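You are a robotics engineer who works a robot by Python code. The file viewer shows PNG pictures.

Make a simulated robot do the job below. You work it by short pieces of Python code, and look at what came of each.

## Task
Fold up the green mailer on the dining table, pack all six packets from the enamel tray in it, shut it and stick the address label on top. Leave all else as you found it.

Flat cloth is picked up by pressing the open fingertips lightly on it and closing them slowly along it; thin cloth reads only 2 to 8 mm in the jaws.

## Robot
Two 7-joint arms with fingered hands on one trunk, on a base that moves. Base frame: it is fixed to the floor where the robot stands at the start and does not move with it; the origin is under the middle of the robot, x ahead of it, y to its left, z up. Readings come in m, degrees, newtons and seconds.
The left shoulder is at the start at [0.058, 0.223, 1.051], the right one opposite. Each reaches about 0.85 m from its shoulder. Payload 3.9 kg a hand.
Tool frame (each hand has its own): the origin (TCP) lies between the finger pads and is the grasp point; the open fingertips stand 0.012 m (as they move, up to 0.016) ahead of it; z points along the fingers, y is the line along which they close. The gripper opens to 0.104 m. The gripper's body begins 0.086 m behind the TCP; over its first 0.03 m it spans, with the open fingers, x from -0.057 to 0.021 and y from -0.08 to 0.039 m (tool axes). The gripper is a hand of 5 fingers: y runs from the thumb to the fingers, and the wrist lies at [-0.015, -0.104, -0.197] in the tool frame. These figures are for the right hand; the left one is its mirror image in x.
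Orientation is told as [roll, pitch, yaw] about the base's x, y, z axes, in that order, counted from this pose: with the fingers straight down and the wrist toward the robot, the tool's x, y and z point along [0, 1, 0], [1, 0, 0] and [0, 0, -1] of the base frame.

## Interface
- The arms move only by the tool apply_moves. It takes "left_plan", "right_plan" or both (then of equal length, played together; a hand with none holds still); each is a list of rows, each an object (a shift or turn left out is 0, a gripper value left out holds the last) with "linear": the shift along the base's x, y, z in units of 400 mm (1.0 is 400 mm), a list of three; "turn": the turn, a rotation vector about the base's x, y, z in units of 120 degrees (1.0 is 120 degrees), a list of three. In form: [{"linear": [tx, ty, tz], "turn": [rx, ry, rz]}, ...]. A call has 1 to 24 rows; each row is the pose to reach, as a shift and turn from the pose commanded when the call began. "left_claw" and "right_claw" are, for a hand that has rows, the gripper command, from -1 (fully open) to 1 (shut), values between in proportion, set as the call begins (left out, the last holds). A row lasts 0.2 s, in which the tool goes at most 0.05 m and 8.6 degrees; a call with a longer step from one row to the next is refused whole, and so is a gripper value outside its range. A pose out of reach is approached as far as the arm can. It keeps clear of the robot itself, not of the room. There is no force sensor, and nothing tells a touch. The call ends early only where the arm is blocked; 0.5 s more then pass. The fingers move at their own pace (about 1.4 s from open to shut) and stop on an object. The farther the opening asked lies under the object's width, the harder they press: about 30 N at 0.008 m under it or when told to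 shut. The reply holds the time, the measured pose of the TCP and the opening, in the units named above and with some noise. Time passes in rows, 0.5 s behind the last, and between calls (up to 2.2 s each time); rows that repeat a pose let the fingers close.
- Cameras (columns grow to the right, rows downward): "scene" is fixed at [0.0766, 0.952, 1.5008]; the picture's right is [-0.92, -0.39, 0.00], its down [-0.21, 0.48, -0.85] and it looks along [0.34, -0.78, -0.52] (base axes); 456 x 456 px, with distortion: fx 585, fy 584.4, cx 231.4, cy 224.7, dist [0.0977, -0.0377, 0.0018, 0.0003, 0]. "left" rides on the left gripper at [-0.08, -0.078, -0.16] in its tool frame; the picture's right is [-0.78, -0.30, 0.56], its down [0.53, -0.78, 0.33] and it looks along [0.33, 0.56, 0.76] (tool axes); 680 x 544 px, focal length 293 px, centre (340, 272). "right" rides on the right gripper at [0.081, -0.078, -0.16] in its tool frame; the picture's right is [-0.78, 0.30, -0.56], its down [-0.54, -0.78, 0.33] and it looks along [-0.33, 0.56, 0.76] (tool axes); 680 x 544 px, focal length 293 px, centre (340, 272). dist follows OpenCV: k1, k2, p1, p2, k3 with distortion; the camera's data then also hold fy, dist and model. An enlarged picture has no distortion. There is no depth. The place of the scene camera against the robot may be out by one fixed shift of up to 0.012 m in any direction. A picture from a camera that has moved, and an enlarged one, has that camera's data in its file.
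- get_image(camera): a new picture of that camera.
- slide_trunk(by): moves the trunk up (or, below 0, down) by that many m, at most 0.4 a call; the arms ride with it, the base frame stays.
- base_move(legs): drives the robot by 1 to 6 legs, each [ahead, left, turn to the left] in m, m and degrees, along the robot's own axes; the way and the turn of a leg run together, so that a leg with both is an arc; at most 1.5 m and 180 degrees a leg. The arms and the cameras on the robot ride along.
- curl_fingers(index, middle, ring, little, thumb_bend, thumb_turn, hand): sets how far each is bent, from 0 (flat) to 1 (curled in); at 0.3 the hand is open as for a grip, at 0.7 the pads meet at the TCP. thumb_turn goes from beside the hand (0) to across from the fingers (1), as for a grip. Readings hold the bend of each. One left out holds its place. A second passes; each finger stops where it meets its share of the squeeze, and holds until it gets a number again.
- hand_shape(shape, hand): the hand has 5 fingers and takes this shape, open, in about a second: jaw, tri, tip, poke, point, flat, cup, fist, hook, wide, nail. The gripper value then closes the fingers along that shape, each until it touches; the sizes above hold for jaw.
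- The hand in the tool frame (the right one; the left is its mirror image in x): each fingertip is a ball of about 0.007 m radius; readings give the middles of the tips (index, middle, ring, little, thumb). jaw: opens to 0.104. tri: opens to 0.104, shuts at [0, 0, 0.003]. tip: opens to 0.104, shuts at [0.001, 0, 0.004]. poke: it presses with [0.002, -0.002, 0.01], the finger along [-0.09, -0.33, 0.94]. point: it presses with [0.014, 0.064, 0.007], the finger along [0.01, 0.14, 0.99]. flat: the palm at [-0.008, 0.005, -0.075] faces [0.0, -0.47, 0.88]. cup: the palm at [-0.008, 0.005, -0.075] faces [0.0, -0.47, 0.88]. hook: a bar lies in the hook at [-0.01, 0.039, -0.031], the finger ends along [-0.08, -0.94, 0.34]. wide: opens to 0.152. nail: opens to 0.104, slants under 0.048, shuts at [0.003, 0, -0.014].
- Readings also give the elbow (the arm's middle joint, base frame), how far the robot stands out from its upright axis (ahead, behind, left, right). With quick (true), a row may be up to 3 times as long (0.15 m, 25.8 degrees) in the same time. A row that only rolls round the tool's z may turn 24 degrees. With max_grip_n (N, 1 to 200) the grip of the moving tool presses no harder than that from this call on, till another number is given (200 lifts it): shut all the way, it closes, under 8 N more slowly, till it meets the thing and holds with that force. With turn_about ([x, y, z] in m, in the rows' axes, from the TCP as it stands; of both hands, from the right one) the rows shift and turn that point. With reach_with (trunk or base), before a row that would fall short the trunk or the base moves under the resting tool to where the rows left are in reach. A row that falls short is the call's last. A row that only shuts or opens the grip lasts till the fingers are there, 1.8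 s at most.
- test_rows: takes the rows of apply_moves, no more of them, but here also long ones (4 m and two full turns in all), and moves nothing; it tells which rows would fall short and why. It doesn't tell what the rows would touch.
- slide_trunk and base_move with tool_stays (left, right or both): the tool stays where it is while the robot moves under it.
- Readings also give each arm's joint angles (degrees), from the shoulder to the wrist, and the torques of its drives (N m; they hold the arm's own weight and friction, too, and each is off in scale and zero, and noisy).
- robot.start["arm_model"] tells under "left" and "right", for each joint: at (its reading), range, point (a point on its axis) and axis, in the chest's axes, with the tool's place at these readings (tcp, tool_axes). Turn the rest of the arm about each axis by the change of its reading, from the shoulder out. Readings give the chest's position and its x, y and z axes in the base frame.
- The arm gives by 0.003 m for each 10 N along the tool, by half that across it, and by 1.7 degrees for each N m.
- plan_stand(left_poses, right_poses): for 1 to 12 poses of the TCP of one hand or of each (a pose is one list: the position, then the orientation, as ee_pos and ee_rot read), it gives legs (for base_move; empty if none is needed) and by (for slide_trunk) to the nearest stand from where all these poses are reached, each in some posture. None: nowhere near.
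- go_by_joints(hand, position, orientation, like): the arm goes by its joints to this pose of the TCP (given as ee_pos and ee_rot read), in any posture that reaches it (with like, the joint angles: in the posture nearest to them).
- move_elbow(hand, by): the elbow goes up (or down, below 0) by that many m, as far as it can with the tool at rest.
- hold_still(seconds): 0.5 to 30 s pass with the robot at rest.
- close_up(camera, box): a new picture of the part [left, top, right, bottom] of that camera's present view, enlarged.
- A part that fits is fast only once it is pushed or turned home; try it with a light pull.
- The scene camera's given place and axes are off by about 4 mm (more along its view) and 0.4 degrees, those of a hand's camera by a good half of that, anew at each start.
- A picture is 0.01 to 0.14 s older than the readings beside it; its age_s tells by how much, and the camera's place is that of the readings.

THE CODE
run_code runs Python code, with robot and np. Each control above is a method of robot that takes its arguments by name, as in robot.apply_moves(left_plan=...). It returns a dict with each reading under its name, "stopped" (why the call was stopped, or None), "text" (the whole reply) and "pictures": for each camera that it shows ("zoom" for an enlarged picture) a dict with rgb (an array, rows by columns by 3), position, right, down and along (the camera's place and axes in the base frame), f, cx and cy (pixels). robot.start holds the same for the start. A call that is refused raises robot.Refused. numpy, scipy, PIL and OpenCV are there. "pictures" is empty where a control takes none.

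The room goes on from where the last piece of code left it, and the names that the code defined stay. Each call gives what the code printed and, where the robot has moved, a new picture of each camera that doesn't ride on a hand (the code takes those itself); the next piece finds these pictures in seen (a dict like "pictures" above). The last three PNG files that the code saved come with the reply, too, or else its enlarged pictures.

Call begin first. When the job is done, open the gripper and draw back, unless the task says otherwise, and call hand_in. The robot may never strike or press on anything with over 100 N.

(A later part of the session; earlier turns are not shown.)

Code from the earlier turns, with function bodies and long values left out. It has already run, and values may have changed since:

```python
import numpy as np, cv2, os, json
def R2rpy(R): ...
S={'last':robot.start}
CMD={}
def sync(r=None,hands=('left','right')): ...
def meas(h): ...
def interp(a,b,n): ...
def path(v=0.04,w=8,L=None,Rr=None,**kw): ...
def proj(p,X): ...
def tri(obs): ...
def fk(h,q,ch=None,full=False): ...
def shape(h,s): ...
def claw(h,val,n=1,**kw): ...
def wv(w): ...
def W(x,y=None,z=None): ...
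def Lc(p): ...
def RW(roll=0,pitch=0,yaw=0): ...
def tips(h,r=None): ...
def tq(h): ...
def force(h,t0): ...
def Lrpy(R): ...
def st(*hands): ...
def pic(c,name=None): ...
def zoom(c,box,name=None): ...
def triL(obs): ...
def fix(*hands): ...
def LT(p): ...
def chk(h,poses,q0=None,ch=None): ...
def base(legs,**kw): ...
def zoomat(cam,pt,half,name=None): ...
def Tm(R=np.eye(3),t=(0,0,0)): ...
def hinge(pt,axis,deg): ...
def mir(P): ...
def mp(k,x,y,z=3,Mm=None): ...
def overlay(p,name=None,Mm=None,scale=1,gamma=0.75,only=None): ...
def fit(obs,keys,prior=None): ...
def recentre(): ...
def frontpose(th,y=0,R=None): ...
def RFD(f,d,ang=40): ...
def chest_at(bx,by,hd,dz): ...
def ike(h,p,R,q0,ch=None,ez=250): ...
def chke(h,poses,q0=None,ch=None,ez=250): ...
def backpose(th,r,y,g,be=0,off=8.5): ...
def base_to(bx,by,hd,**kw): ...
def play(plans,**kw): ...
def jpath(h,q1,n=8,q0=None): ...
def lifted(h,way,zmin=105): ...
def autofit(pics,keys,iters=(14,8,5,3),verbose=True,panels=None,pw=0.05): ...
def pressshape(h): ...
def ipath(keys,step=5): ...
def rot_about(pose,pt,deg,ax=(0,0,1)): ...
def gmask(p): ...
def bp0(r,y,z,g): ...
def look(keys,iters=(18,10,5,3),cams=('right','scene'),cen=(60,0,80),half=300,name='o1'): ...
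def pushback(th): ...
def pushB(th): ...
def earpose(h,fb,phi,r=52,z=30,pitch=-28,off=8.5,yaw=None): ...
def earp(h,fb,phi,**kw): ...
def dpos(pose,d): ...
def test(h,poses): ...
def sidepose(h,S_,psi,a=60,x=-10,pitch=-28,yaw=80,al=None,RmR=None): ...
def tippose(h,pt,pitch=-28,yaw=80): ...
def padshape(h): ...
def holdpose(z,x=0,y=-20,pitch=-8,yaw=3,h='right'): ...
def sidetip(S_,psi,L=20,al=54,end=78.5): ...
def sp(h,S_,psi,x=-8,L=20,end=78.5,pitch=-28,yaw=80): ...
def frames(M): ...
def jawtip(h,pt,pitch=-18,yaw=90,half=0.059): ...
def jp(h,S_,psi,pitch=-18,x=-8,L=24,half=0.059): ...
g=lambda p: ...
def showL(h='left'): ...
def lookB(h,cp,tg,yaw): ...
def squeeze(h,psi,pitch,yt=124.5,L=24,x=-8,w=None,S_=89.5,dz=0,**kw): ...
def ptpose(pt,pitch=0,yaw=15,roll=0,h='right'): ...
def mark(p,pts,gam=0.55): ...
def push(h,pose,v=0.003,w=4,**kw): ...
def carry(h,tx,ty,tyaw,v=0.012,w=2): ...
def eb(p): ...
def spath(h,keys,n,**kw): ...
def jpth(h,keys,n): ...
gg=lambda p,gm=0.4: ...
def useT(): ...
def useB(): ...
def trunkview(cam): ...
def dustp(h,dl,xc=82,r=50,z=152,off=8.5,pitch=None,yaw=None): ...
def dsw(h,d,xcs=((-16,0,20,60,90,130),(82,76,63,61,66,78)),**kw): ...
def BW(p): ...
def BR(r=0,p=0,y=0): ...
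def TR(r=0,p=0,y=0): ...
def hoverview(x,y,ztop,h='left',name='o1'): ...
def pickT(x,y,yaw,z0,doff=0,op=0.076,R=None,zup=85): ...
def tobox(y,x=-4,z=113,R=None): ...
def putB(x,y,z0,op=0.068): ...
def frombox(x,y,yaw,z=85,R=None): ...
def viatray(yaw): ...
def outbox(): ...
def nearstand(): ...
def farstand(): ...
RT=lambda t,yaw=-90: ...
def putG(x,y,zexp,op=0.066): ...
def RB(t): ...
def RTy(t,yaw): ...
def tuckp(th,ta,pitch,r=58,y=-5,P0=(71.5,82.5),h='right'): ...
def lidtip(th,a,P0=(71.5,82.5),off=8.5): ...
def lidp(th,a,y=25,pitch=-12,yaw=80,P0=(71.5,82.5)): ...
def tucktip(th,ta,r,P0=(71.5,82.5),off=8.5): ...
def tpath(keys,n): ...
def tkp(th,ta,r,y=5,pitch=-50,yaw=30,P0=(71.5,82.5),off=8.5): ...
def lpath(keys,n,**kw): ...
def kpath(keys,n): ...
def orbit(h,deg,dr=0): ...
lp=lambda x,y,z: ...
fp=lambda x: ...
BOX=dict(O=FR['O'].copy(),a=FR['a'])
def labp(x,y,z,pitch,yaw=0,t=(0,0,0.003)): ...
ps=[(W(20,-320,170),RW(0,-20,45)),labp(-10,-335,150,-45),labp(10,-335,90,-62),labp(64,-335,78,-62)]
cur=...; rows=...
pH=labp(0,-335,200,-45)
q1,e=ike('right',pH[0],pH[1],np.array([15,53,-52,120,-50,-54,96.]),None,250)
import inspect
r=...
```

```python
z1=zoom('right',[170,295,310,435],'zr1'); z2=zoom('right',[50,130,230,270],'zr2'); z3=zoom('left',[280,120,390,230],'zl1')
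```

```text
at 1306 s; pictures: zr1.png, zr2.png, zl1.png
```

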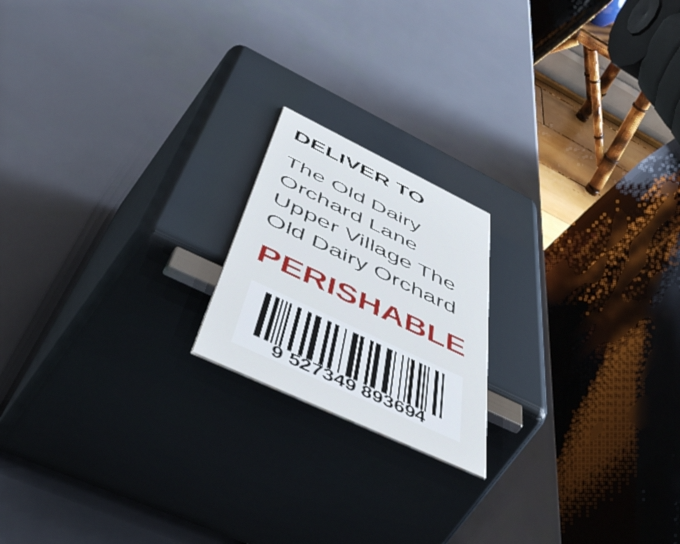

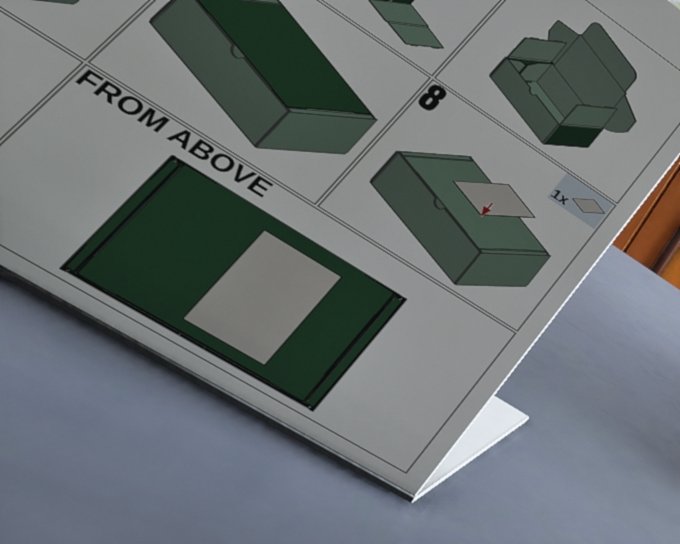

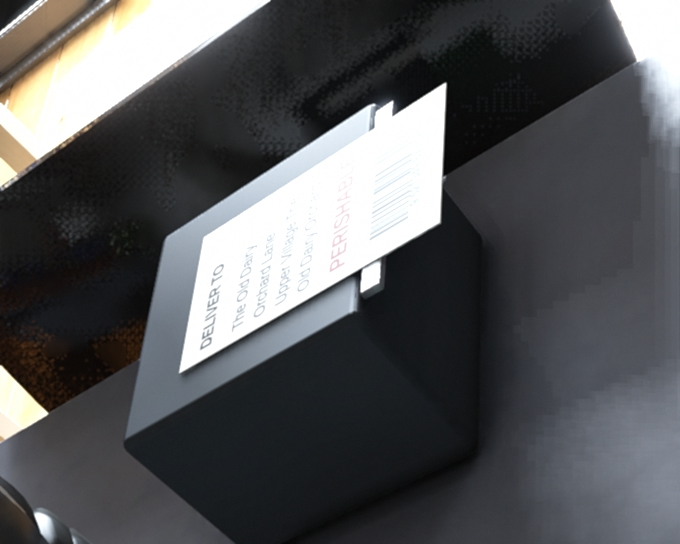

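```python
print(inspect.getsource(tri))
pairs={'nearL':((191,352),(441,223)),'nearR':((486,477),(447,83)),'farL':((284,107),(180,372)),'farR':((490,213),(203,238)),'barL':((165,269),(380,286))}
for k,(a,b) in pairs.items(): print(k,triL([(z1,a),(z3,b)]))
```

```text
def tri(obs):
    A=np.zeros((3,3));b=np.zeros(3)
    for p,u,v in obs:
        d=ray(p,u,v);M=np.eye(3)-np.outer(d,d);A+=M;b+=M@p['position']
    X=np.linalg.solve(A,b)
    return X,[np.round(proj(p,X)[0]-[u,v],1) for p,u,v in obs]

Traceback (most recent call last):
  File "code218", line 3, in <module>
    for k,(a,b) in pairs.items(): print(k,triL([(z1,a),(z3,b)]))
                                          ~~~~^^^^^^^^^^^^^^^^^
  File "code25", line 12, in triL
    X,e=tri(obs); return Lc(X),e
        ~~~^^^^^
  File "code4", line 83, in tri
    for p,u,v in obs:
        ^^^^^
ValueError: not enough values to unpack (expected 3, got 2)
at 1306 s; pictures: none, as the robot has not moved
```

```python
for k,(a,b) in pairs.items(): print(k,triL([(z1,*a),(z3,*b)]))
print(Lc(z1['position']),Lc(z3['position']))
shape('right','tri'); print(S['last']['right_fingertips'])
for w in (0.06,0.04,0.03,0.02,0.01,0.0):
    claw('right',wv(w),n=4); print(w,S['last']['right_width'],S['last']['right_fingertips'],S['last']['right_bend'])
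pic('right','r1'); pic('left','l1');
```

```text
nearL (array([  55.4, -299. ,   72.1]), [array([-0.1,  0.1]), array([-0.1, -0. ])])
nearR (array([  55.7, -376.4,   72.2]), [array([-1. ,  1.5]), array([-1. , -0.5])])
farL (array([ 169.5, -298.8,   73.1]), [array([-0.2,  0.2]), array([-0.2, -0.1])])
farR (array([ 170.8, -375.7,   72.8]), [array([-0.7,  0.8]), array([-0.8, -0.5])])
barL (array([  80. , -286.9,   70.4]), [array([ 0.9, -1. ]), array([0.8, 0.4])])
[-173.5 -255.2  258.4] [-122.6   99.8  314.8]
[[0.0092, 0.0546, 0.0042], [-0.0086, 0.0526, 0.0046], [-0.0249, -0.0085, -0.0568], [-0.0369, -0.0088, -0.0623], [0.0027, -0.0572, 0.0022]]
0.06 0.0585 [[0.0089, 0.0374, 0.0039], [-0.0093, 0.037, 0.0036], [-0.0246, -0.0073, -0.0552], [-0.0365, -0.0086, -0.0621], [-0.0007, -0.0374, 0.0034]] [0.47, 0.47, 0.95, 0.96, 0.48, 1.0]
0.04 0.0403 [[0.0081, 0.0268, 0.004], [-0.0087, 0.0269, 0.0049], [-0.0246, -0.0073, -0.0552], [-0.0359, -0.0081, -0.0617], [-0.0001, -0.0258, 0.003]] [0.55, 0.55, 0.95, 0.96, 0.55, 1.0]
0.03 0.0309 [[0.0099, 0.0224, 0.0042], [-0.0089, 0.0222, 0.0034], [-0.0246, -0.0073, -0.0552], [-0.0366, -0.0088, -0.0615], [-0.0005, -0.0232, 0.0032]] [0.59, 0.59, 0.95, 0.96, 0.58, 1.0]
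0.02 0.0182 [[0.009, 0.0162, 0.0041], [-0.0089, 0.0168, 0.0037], [-0.0246, -0.0073, -0.0552], [-0.0366, -0.0088, -0.0615], [0.0006, -0.0181, 0.0034]] [0.62, 0.62, 0.95, 0.96, 0.63, 1.0]
0.01 0.0088 [[0.0093, 0.0128, 0.0036], [-0.0089, 0.0117, 0.0045], [-0.0246, -0.0073, -0.0552], [-0.0364, -0.0082, -0.0618], [0.0003, -0.013, 0.0026]] [0.66, 0.66, 0.95, 0.96, 0.67, 1.0]
0.0 0.0 [[0.0092, 0.0017, 0.0034], [-0.0093, 0.0017, 0.0015], [-0.0239, -0.0075, -0.0621], [-0.0365, -0.0066, -0.0678], [-0.0002, 0.0008, 0.0016]] [0.71, 0.72, 1.0, 1.0, 0.74, 1.0]
at 1317 s; pictures: scene, r1.png, l1.png
```

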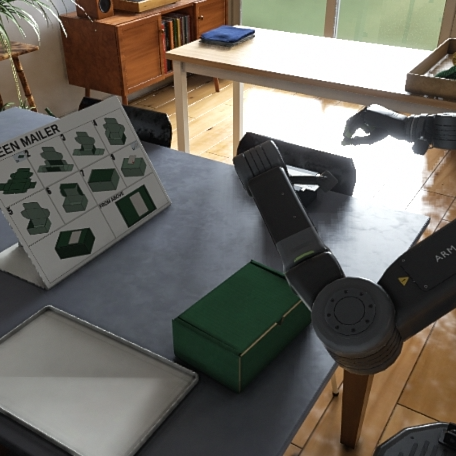

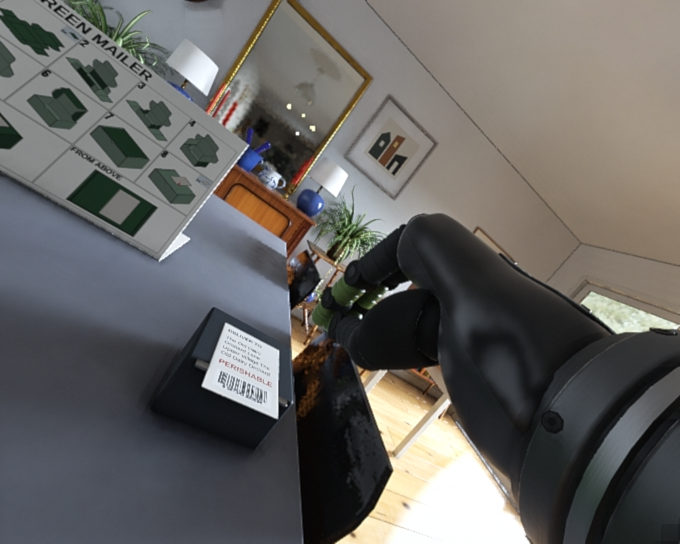

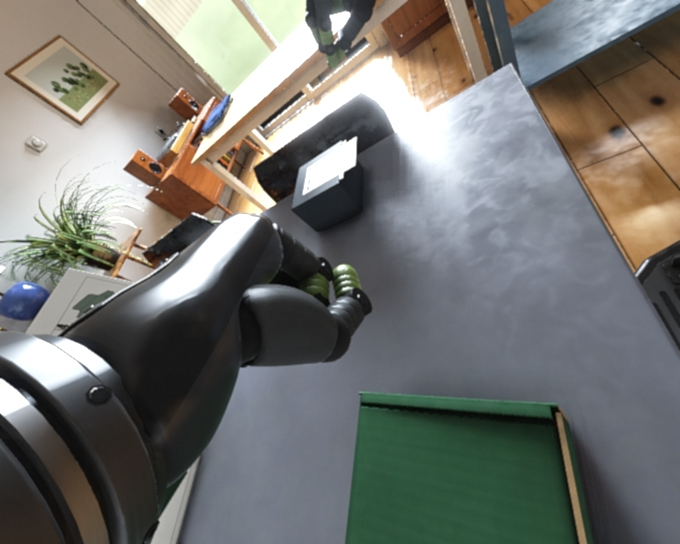

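```python
pL=(W(30,-170,100),RW(0,-40,-85))
print(test('left',[pL]))
print(test('right',[labp(0,-337,120,-62),labp(10,-337,76,-62),labp(66,-337,74,-62)]))
```

```text
every row is in reach
None
every row is in reach
None
at 1318 s; pictures: scene
```

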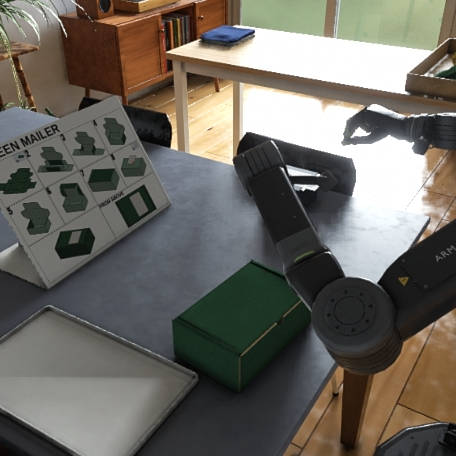

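```python
chk('left',[CMD['left'],(W(10,-100,150),RW(0,-25,-78)),pL],S['last']['left_joint angles'])
chk('right',[CMD['right'],labp(0,-337,120,-55),labp(10,-337,76,-62),labp(66,-337,74,-62),labp(66,-337,74,-68)],S['last']['right_joint angles'])
chke('right',[CMD['right'],labp(0,-337,120,-55),labp(10,-337,76,-62),labp(66,-337,74,-62),labp(66,-337,74,-68)])
print(Lc(np.array(S['last']['right_elbow'])),Lc(np.array(S['last']['left_elbow'])))
```

```text
[-18.5  22.6 173.3] [ 46.  45. -42. 103.  86. -67. -33.] 41 0.0 elbow [-280.2  334.   269. ]
   [  10. -100.  150.] [ 46.  30. -48.  90.  92. -54. -46.] 53 0.0 elbow [-246.6  262.6  233. ]
   [  30. -170.  100.] [ 41.  13. -39.  65. 106. -58. -80.] 36 0.0 elbow [-244.8  171.5  192. ]
   [  -2.  -334.9  201.5] [ 17.  54. -42. 131. -26. -57.  77.] 13 0.0 elbow [-397.9 -591.3  242.7]
   [  -2.5 -337.   121.7] [  9.  49. -48. 115. -62. -51. 103.] 29 0.0 elbow [-424.1 -571.   211.2]
   [   7.4 -337.    77.4] [ 11.  44. -54. 100. -82. -54. 121.] 44 0.0 elbow [-416.3 -549.1  191.1]
   [  63.4 -337.    75.4] [ 18.  39. -53.  91. -82. -49. 124.] 48 0.0 elbow [-381.1 -528.9  183.6]
   [  63.2 -337.    75.1] [ 19.  38. -56.  86. -91. -54. 132.] 40 0.0 elbow [-376.  -520.9  179.3]
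   [  -2.  -334.9  201.5] [ 19.  56. -45. 131. -26. -58.  79.] 13 0.0 elbow [-393. -595.  250.] wrist [-216. -350.  266.]
   [  -2.5 -337.   121.7] [ 25.  55. -69. 115. -60. -62. 110.] 29 0.0 elbow [-380. -591.  250.] wrist [-224. -352.  149.]
   [   7.4 -337.    77.4] [ 38.  50. -91. 100. -69. -74. 127.] 41 0.0 elbow [-334. -571.  250.] wrist [-216. -352.   78.]
   [  63.4 -337.    75.4] [ 43.  45. -92.  91. -66. -69. 130.] 42 0.0 elbow [-305. -553.  250.] wrist [-160. -352.   76.]
   [  63.2 -337.    75.1] [ 46.  43. -99.  86. -69. -77. 136.] 36 0.0 elbow [-290. -541.  250.] wrist [-159. -352.   52.]
[-396.1 -593.   241.2] [-279.8  333.5  271.2]
at 1318 s; pictures: none, as the robot has not moved
```

```python
path(L=[(W(10,-100,160),RW(0,-25,-78)),(W(30,-160,110),RW(0,-40,-85))],v=0.03)
claw('right',wv(0.034),n=3)
path(Rr=[labp(-5,-337,120,-55),labp(5,-337,80,-60)],v=0.02)
fix('right'); st(); print(tips('right'))
pr=pic('right','r1'); pl=pic('left','l1')
```

```text
L tcp [  31.4 -159.5  107.3] rpy [ -0.1 -40.2 -84.8] err [ 1.4  0.5 -2.7] w 0.0 bend [1.0, 1.0, 1.0, 1.0, 0.86, 0.85] q [ 40  14 -37  67 104 -60 -78]
R tcp [   2.1 -338.6   80.4] rpy [  0.3 -60.   -0.5] err [-0.3 -1.6 -1.1] w 0.0318 bend [0.57, 0.58, 0.95, 0.96, 0.58, 1.0] q [  4  41 -44 104 -82 -47 116]
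[[  17.3 -329.5   99. ]
 [  17.2 -347.7   99. ]
 [ -49.2 -364.2  101.5]
 [ -55.4 -374.9  104.6]
 [  -6.5 -338.    56.3]]
at 1325 s; pictures: scene, r1.png, l1.png
```

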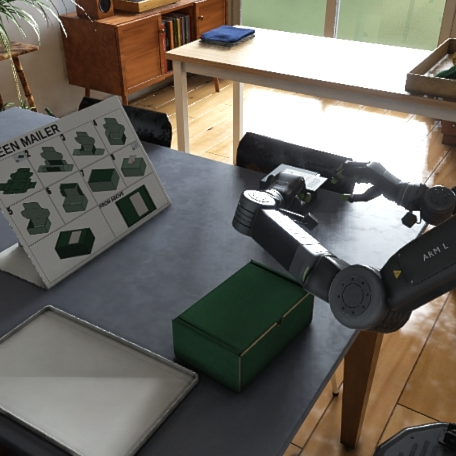

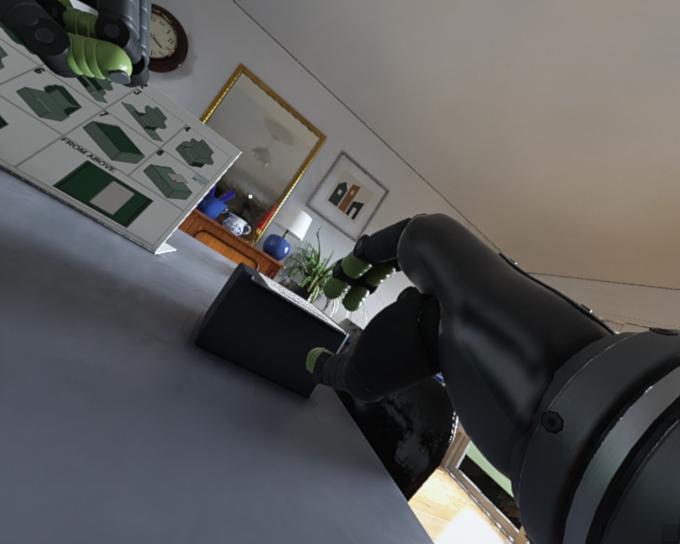

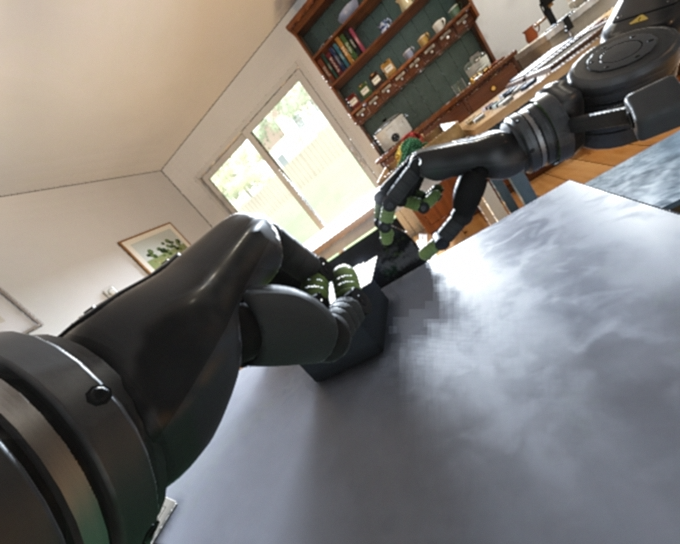

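```python
path(L=[(W(85,-150,105),RW(0,-40,-70))],v=0.03)
pl=pic('left','l1'); print(Lc(pl['position']))
zl=zoomat('left',(60,-337,72),90,'zl1'); zr=zoomat('right',(60,-337,72),70,'zr1')
```

```text
[-43.4 -26.4 173.1]
at 1327 s; pictures: scene, l1.png, zl1.png, zr1.png
```

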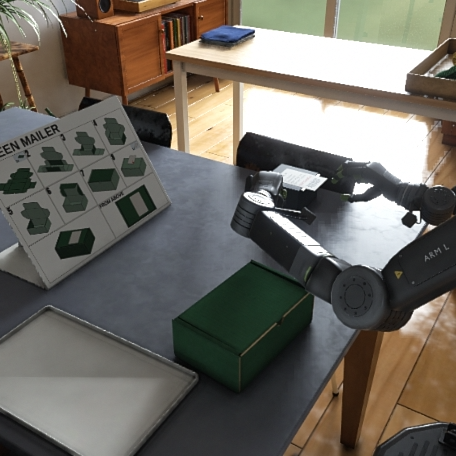

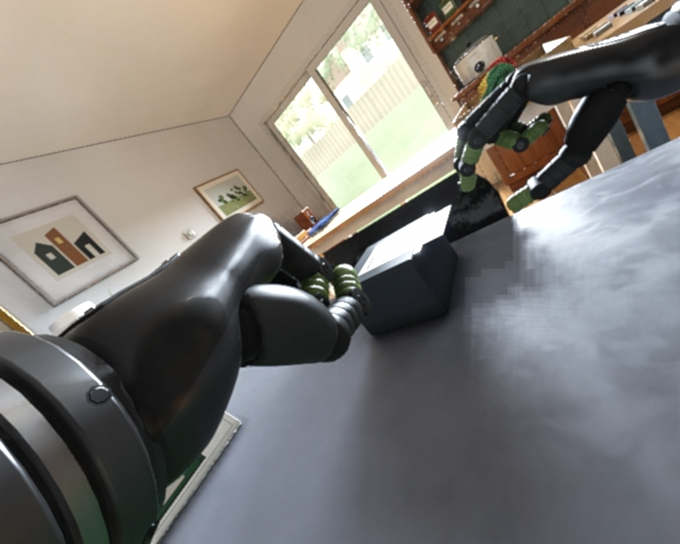

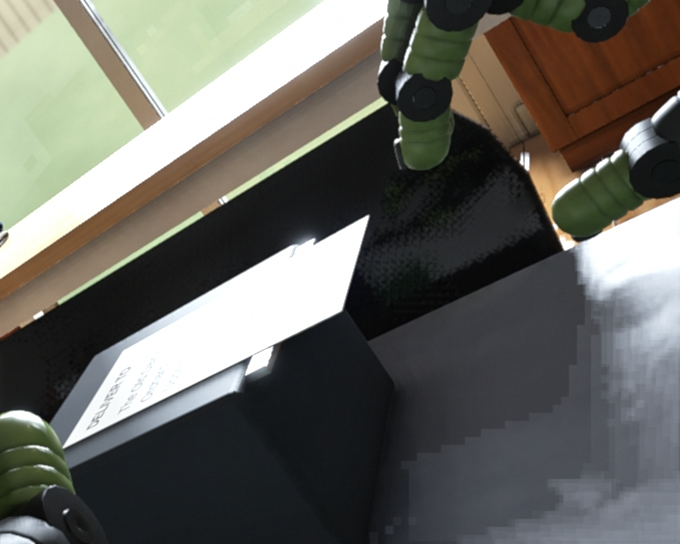

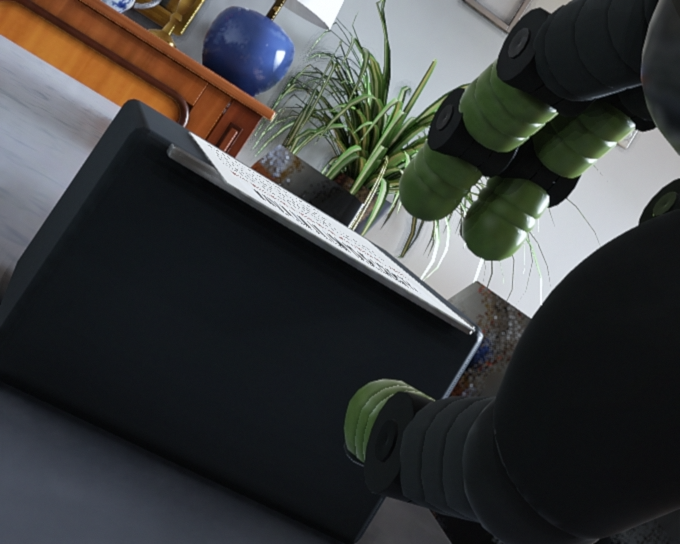

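```python
print(Lc(zr['position']))
for k,(a,b) in {'nearL':((254,199),(343,311)),'nearR':((475,331),(369,214)),'farL':((189,132),(62,448)),'idx':((429,192),(424,147)),'thumb':((372,410),(578,212))}.items(): print(k,triL([(zr,*a),(zl,*b)]))
print(tips('right'))
print(proj(zr,W(np.array(tips('right')))),proj(zl,W(np.array(tips('right')))))
for k,(a,b,c,d) in {'nearL':((254,199),(343,311),(191,352),(441,223)),'nearR':((475,331),(369,214),(486,477),(447,83)),'farL':((189,132),(62,448),(284,107),(180,372))}.items(): print(k,triL([(zr,*a),(z1,*c)]),triL([(zl,*b),(z1,*c)]))
```

```text
[-177.7 -257.1   93.5]
nearL (array([  55.1, -305.8,   74. ]), [array([-10. ,   7.6]), array([-4.4, -8.8])])
nearR (array([  52.8, -374.9,   75.6]), [array([-4.4,  3.8]), array([-1.7, -4. ])])
farL (array([ 166.1, -298. ,   75.9]), [array([-3.2,  2.4]), array([-1.7, -3.3])])
idx (array([  17.3, -329.6,   98.4]), [array([-6.2,  5.3]), array([-2.1, -5.7])])
thumb (array([  -6.5, -334.6,   57.1]), [array([-6. ,  5.1]), array([-2.5, -4.4])])
[[  17.  -329.4   98.8]
 [  17.  -347.6   98.8]
 [ -49.4 -364.2  101.3]
 [ -55.5 -374.9  104.4]
 [  -6.7 -337.9   56.1]]
[[423.6834 195.4059]
 [488.1308 237.0137]
 [723.8001 357.6872]
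 [801.1078 383.1622]
 [377.3587 427.5047]] [[422.181  139.6817]
 [426.0603 120.8982]
 [658.339  -43.5979]
 [673.1443 -74.9096]
 [577.2262 205.9401]]
nearL (array([  47.9, -301.4,   77.5]), [array([-13.6,  -9. ]), array([14.7,  9.8])]) (array([  53.1, -298.6,   73.7]), [array([-0.8, -0.3]), array([-0.7,  1.1])])
nearR (array([  49.9, -373.6,   77.2]), [array([-0.9, -0.6]), array([0.9, 0.8])]) (array([  53.3, -375.2,   74.2]), [array([-0.8, -0.3]), array([-0.6,  1.3])])
farL (array([ 161.7, -297.9,   77.4]), [array([-0.2, -0.1]), array([0.2, 0.1])]) (array([ 166.9, -298.5,   74.4]), [array([-0.4, -0.2]), array([-0.3,  0.5])])
at 1327 s; pictures: none, as the robot has not moved
```

```python
path(Rr=[labp(35,-336.5,77,-62)],v=0.012); fix('right')
claw('right',wv(0.026),n=3)
path(Rr=[labp(55,-336.5,77,-62)],v=0.008); st('right'); print(tips('right'))
zl=zoomat('left',(60,-337,72),60,'zl1'); zr=zoomat('right',(60,-337,72),60,'zr1'); pl=pic('left','l1')
```

```text
R tcp [  51.8 -338.7   75.8] rpy [ -0.7 -62.3   0.2] err [-0.5 -2.2 -2.6] w 0.0247 bend [0.6, 0.6, 0.95, 0.96, 0.61, 1.0] q [ 11  37 -44  94 -86 -44 121]
[[  64.4 -329.7   91.6]
 [  64.6 -347.9   91.8]
 [  -0.4 -364.    95. ]
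 [  -6.7 -374.7   97.9]
 [  44.8 -338.8   56. ]]
at 1331 s; pictures: scene, zl1.png, zr1.png, l1.png
```

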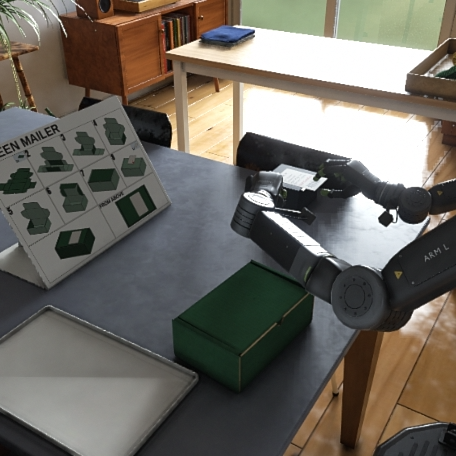

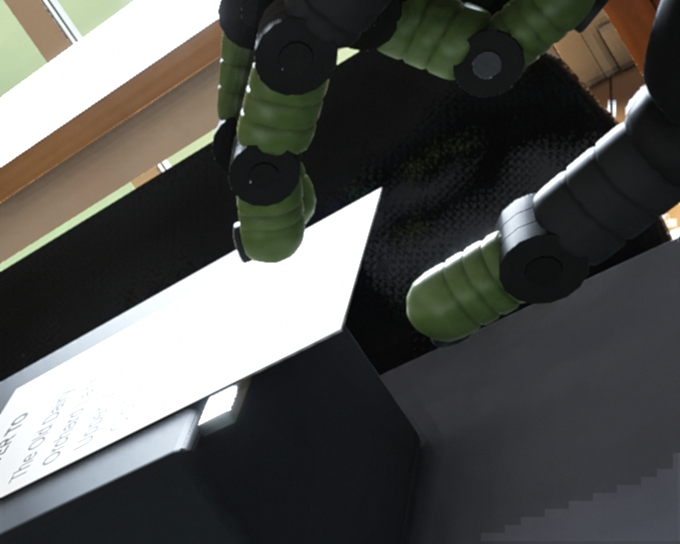

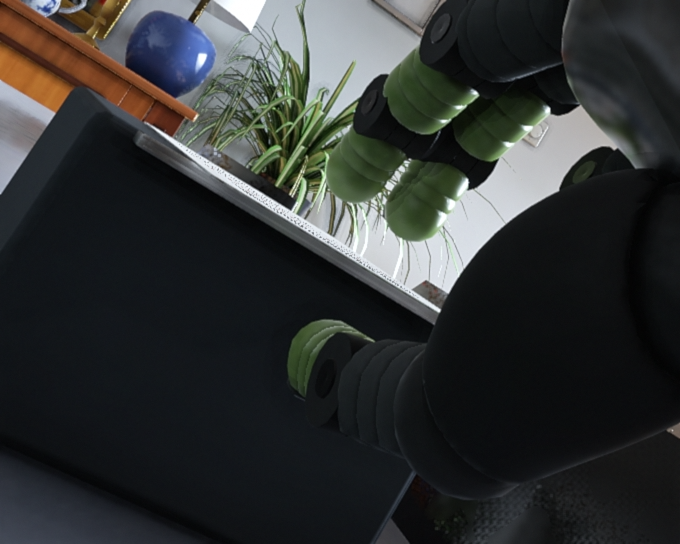

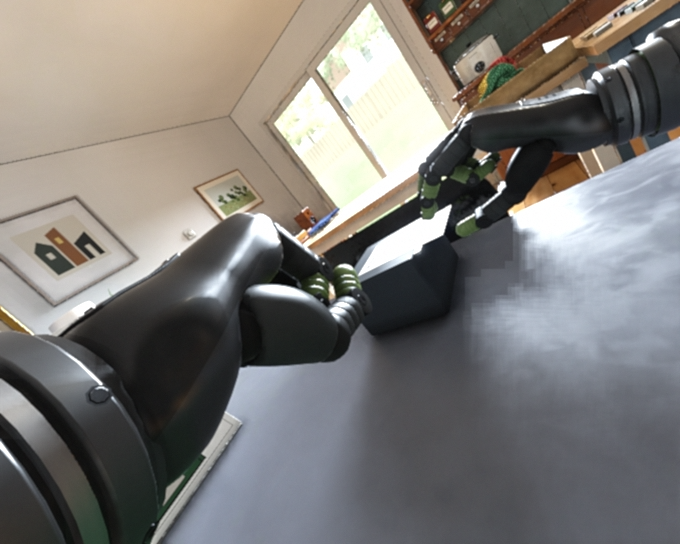

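```python
path(Rr=[labp(66,-334.5,79.5,-62)],v=0.006)
claw('right',wv(0.012),n=4,max_grip_n=6); st('right'); print(tips('right'))
zl=zoomat('left',(66,-337,76),40,'zl1'); zr=zoomat('right',(66,-337,76),40,'zr1')
```

```text
R tcp [  62.5 -334.7   77.4] rpy [ -0.7 -62.3   0.2] err [-0.9 -0.2 -3.5] w 0.0135 bend [0.65, 0.65, 0.95, 0.96, 0.65, 1.0] q [ 12  36 -44  92 -86 -43 121]
[[  72.  -325.5   87. ]
 [  71.7 -343.6   87.5]
 [  10.3 -360.    96.6]
 [   3.9 -370.8   99.5]
 [  58.2 -334.4   63.3]]
at 1333 s; pictures: scene, zl1.png, zr1.png
```

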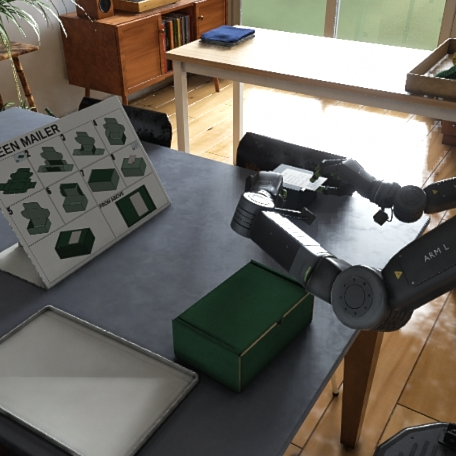

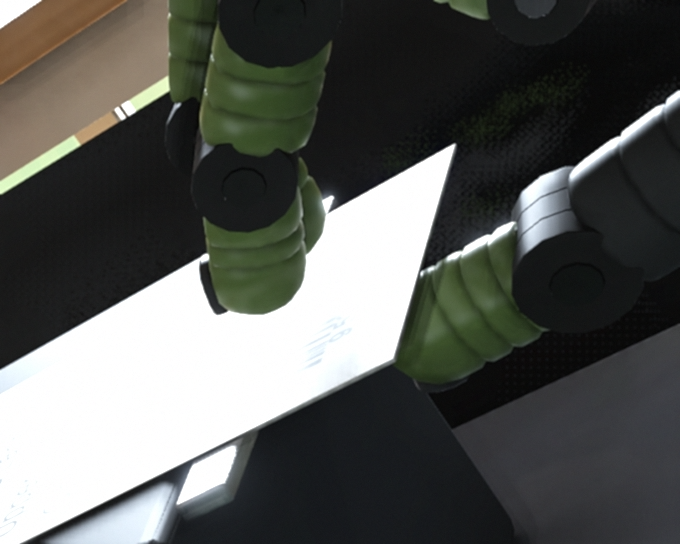

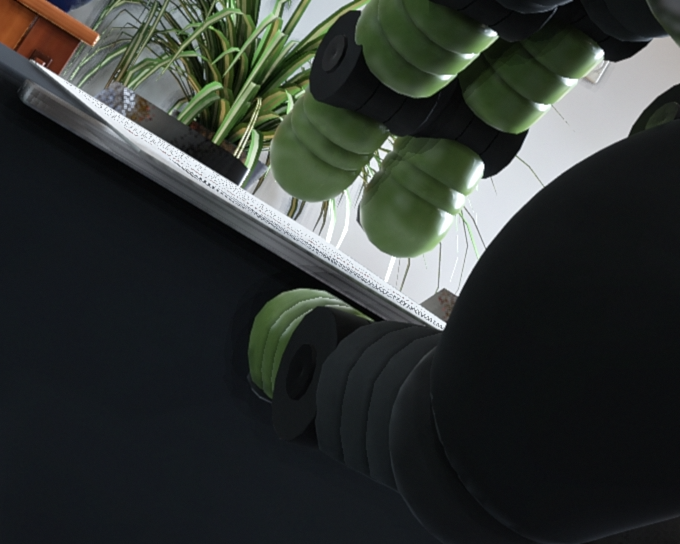

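```python
path(Rr=[labp(69,-335,79.5,-62)],v=0.004)
t0=tq('right')
claw('right',1,n=8,max_grip_n=6); st('right'); print(tips('right')); print(force('right',t0))
zl=zoomat('left',(100,-337,76),80,'zl1'); zr=zoomat('right',(66,-337,76),50,'zr1')
```

```text
R tcp [  64.1 -334.9   77.3] rpy [ -0.6 -62.3   0.2] err [-2.2  0.1 -3.6] w 0.0008 bend [0.7, 0.7, 1.0, 1.0, 0.69, 1.0] q [ 12  35 -44  92 -86 -43 121]
[[  70.7 -325.3   80.3]
 [  70.5 -343.8   81.2]
 [   4.5 -359.3  102.5]
 [  -1.2 -369.9  104.5]
 [  62.9 -335.3   68.5]]
[-1.  -0.   0.8]
at 1336 s; pictures: scene, zl1.png, zr1.png
```

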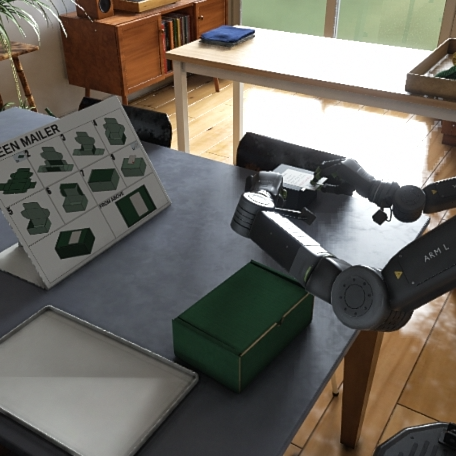

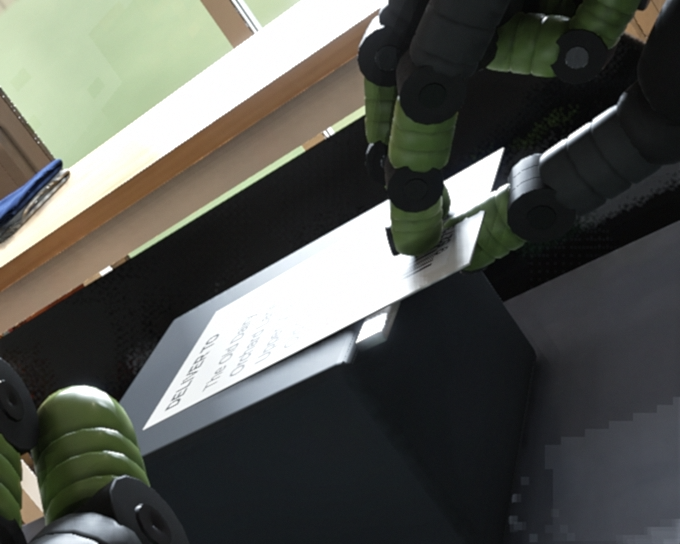

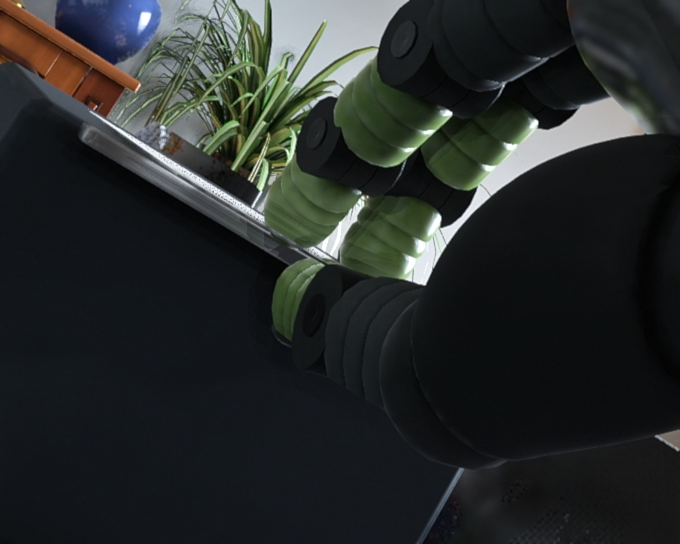

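```python
zl=zoomat('left',(66,-337,76),35,'zl1'); zr=zoomat('right',(66,-337,76),30,'zr1'); zs=zoomat('scene',(100,-337,76),110,'zs1')
```

```text
at 1336 s; pictures: zl1.png, zr1.png, zs1.png
```

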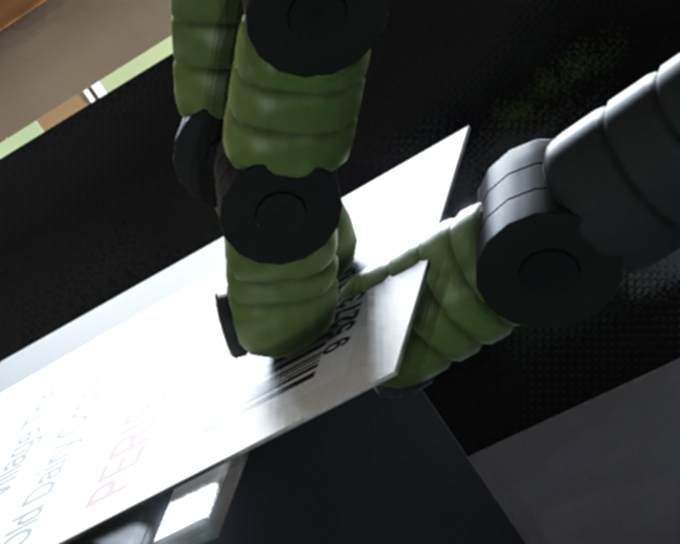

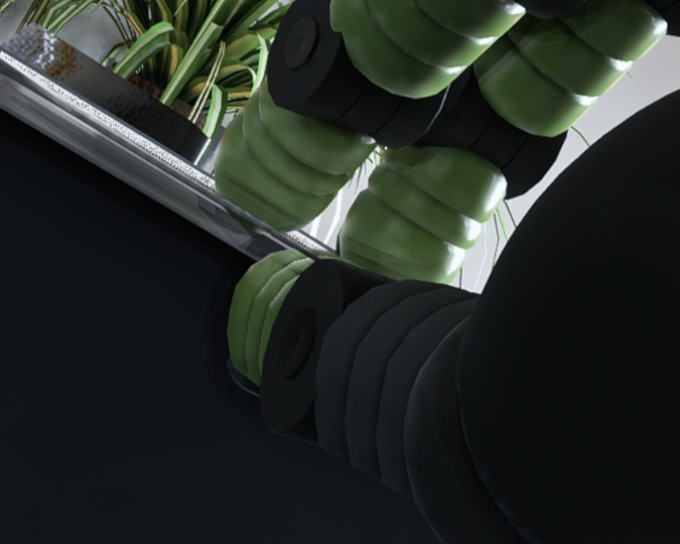

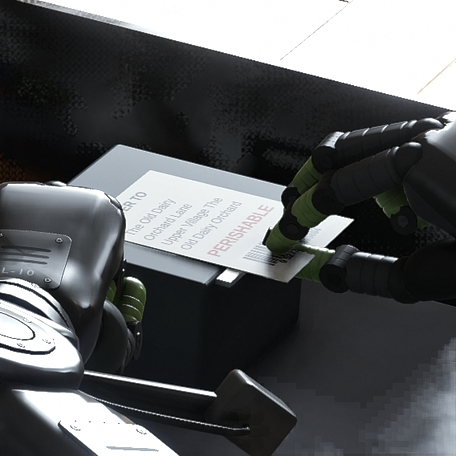

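```python
t0=tq('right')
for p in [(67,-335,83),(64,-335,88)]:
    push('right',labp(*p,-62),v=0.002); print(p,force('right',t0),S['last']['right_width']); 
st('right'); print(tips('right'))
zl=zoomat('left',(100,-337,76),80,'zl1'); zs=zoomat('scene',(100,-337,76),110,'zs1')
```

```text
(67, -335, 83) [1.1 0.3 0. ] 0.0007
(64, -335, 88) [1.5 0.1 0. ] 0.0004
R tcp [  60.3 -334.6   87.7] rpy [ -0.6 -62.4   0.2] err [-1.   0.4 -1.7] w 0.0004 bend [0.7, 0.7, 1.0, 1.0, 0.69, 1.0] q [ 12  36 -43  95 -84 -43 119]
[[  66.9 -325.1   90.7]
 [  66.7 -343.6   91.6]
 [   0.8 -359.   113. ]
 [  -3.7 -371.4  116.2]
 [  58.9 -334.7   80.1]]
at 1338 s; pictures: scene, zl1.png, zs1.png
```

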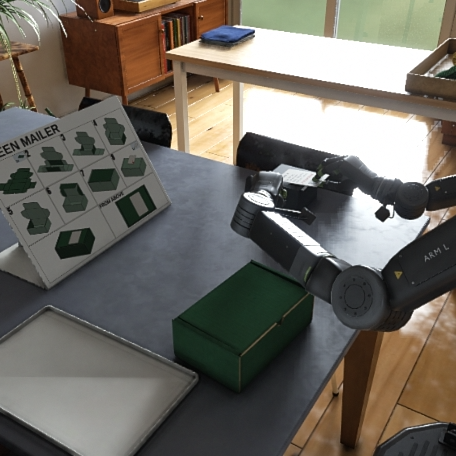

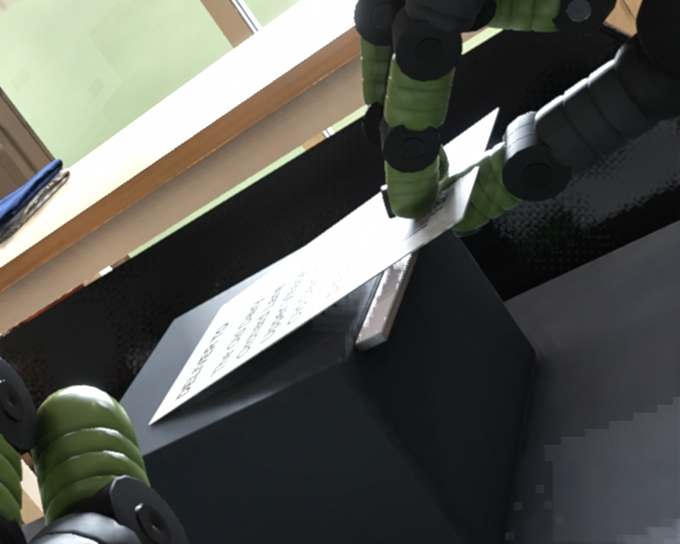

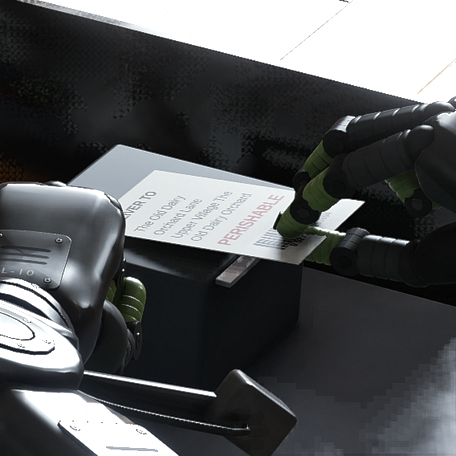

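```python
for p in [(58,-335,100),(50,-335,120),(42,-335,145)]:
    push('right',labp(*p,-62),v=0.004); print(p,force('right',t0),S['last']['right_width']); 
st('right'); print(tips('right'))
zl=zoomat('left',(90,-337,115),90,'zl1'); zs=zoomat('scene',(90,-337,110),110,'zs1'); zr=zoomat('right',(90,-337,115),80,'zr1')
```

```text
(58, -335, 100) [ 0.8 -0.2 -0.8] 0.0006
(50, -335, 120) [ 0.4 -0.  -0.7] 0.0006
(42, -335, 145) [ 2.2 -0.1 -0.7] 0.0006
R tcp [  38.  -335.1  144.9] rpy [ -0.6 -62.4   0.2] err [-1.4 -0.1 -1.5] w 0.0006 bend [0.7, 0.71, 1.0, 1.0, 0.69, 1.0] q [  9  41 -40 109 -72 -44 105]
[[  43.8 -325.9  147.5]
 [  42.  -345.   148. ]
 [ -21.6 -359.5  170.2]
 [ -26.1 -371.9  173.4]
 [  36.5 -335.3  138.4]]
at 1343 s; pictures: scene, zl1.png, zs1.png, zr1.png
```

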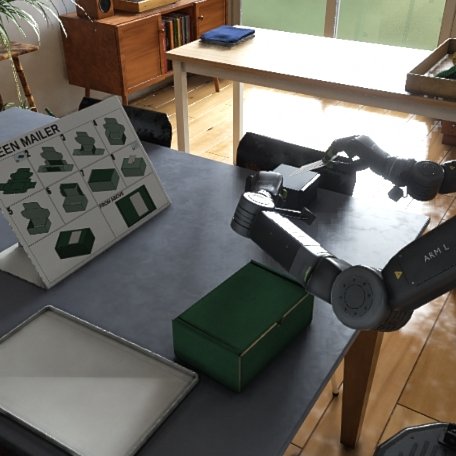

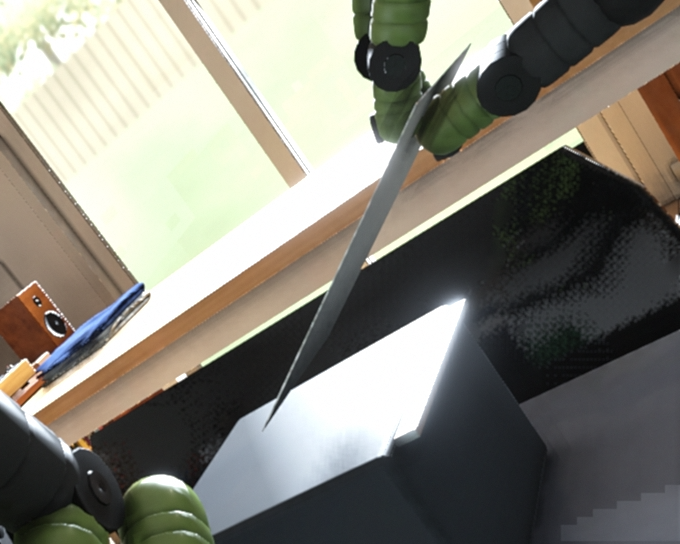

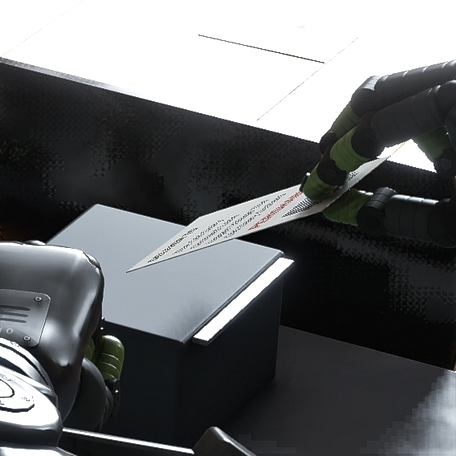

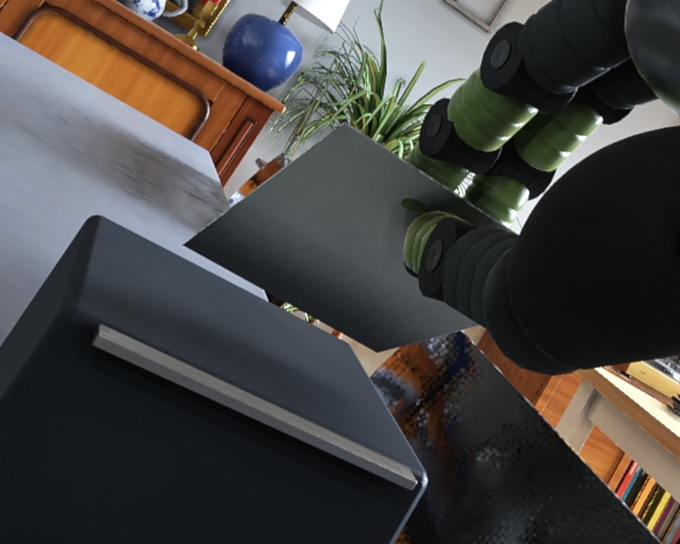

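```python
p,R=meas('right')
def show(k,obs):
    X,e=tri(obs); print(k,Lc(X),'tool',np.round(R.T@(X-p)*1000,1),e); return R.T@(X-p)
LAB={}
LAB['fl']=show('farL',[(zr,184,245),(zl,263,431)]); show('farL',[(zr,184,245),(zs,127,271)])
LAB['fr']=show('farR',[(zr,377,351),(zs,224,210)]); 
LAB['nl']=show('nearL',[(zr,346,124),(zl,432,97)])
LAB['nr']=show('nearR',[(zs,395,153),(zl,469,44)])
z5=zoomat('left',(35,-337,145),35,'zl2')
```

```text
farL [ 128.3 -300.9   91.9] tool [ 35.   -5.1 104.4] [array([-2.7,  3.1]), array([-2.4, -2.8])]
farL [ 125.9 -300.4   93.1] tool [ 35.5  -5.1 101.6] [array([-1.7,  1.1]), array([ 0.2, -1.2])]
farR [ 108.8 -370.1   98. ] tool [-34.4  -8.9  84.7] [array([ 6.5, -4.4]), array([-1.4,  4.9])]
nearL [  26.3 -297.5  149.9] tool [ 37.5  -0.9 -12.9] [array([-5.3,  6.6]), array([-3.4, -6.2])]
nearR [  28.5 -381.   146.7] tool [-45.9  -2.9  -8.9] [array([-2.8, -1.5]), array([ 4.9, -1.5])]
at 1343 s; pictures: zl2.png
```

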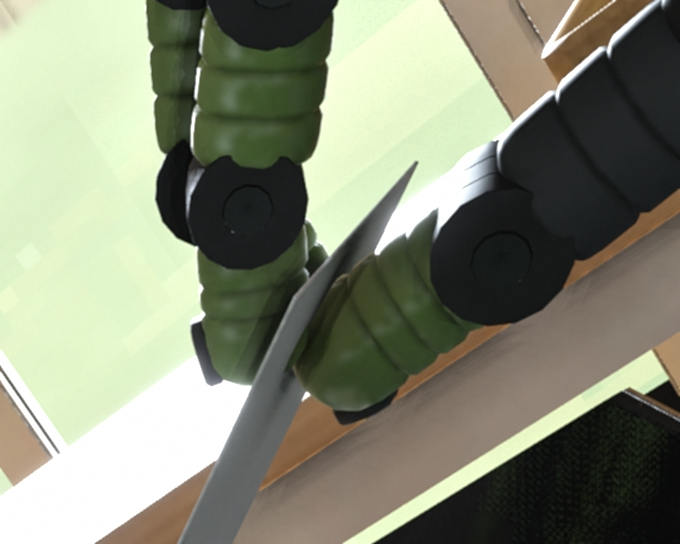

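```python
path(L=[(W(20,-110,190),RW(0,-15,-75))],Rr=[labp(20,-335,195,-58)],v=0.015)
st()
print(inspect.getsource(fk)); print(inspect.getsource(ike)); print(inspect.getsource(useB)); print(BOX)
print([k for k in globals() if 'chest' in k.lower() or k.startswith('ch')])
print({k:v for k,v in S['last'].items() if 'chest' in k or 'trunk' in k or 'robot' in k or 'stands' in k})
```

```text
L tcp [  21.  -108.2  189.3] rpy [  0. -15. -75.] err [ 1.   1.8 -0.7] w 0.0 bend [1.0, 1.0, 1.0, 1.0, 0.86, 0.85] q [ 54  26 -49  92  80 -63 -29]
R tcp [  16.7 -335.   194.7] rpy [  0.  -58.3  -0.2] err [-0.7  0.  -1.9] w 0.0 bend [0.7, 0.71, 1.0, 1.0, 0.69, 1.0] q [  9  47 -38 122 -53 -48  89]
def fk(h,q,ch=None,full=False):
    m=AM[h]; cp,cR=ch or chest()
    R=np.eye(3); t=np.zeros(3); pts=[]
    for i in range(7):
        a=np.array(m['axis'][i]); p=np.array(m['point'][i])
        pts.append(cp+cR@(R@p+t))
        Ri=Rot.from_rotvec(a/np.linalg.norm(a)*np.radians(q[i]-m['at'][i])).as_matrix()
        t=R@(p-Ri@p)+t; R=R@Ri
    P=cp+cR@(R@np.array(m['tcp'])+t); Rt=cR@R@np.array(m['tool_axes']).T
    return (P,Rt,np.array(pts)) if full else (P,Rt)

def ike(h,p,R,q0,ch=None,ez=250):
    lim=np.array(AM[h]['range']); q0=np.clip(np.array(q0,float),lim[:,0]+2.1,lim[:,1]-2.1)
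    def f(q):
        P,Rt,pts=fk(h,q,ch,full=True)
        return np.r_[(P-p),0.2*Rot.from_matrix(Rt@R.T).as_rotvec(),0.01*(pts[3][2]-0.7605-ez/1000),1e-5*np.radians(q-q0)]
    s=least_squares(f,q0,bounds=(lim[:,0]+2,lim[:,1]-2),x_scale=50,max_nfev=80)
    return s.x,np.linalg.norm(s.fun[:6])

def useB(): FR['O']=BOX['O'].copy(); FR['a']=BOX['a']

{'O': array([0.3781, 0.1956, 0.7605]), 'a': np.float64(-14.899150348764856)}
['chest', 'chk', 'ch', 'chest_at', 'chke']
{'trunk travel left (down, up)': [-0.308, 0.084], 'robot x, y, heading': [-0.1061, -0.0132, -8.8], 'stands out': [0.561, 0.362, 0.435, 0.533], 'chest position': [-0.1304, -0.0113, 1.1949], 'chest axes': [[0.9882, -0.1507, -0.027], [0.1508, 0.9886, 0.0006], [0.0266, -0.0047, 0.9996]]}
at 1345 s; pictures: scene
```

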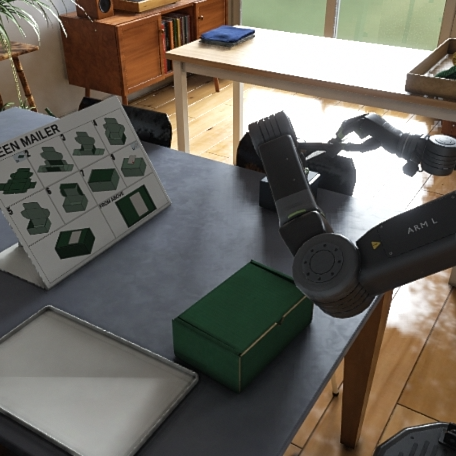

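```python
pr=pic('right','r1')
useB()
qR=S['last']['right_joint angles']; qL=S['last']['left_joint angles']
for b in [(-520,100,-8),(-560,100,-8),(-560,150,-8),(-560,100,0),(-580,60,0)]:
    print('base',b, 'table',LT(W(b[0],b[1],0)))
    try: c=chest_at(*b)
    except Exception as e: print(e); break
    chk('right',[labp(-45,-19,170,-62),labp(-45,-19,112,-68),labp(-130,-19,125,-68)],qR,c)
    chk('left',[lp(45,-19,90),lp(-45,-45,90),lp(45,10,90)],qL,c)
```

```text
base (-520, 100, -8) table [-531.5  327.4    0. ]
chest_at() missing 1 required positional argument: 'dz'
at 1345 s; pictures: r1.png
```

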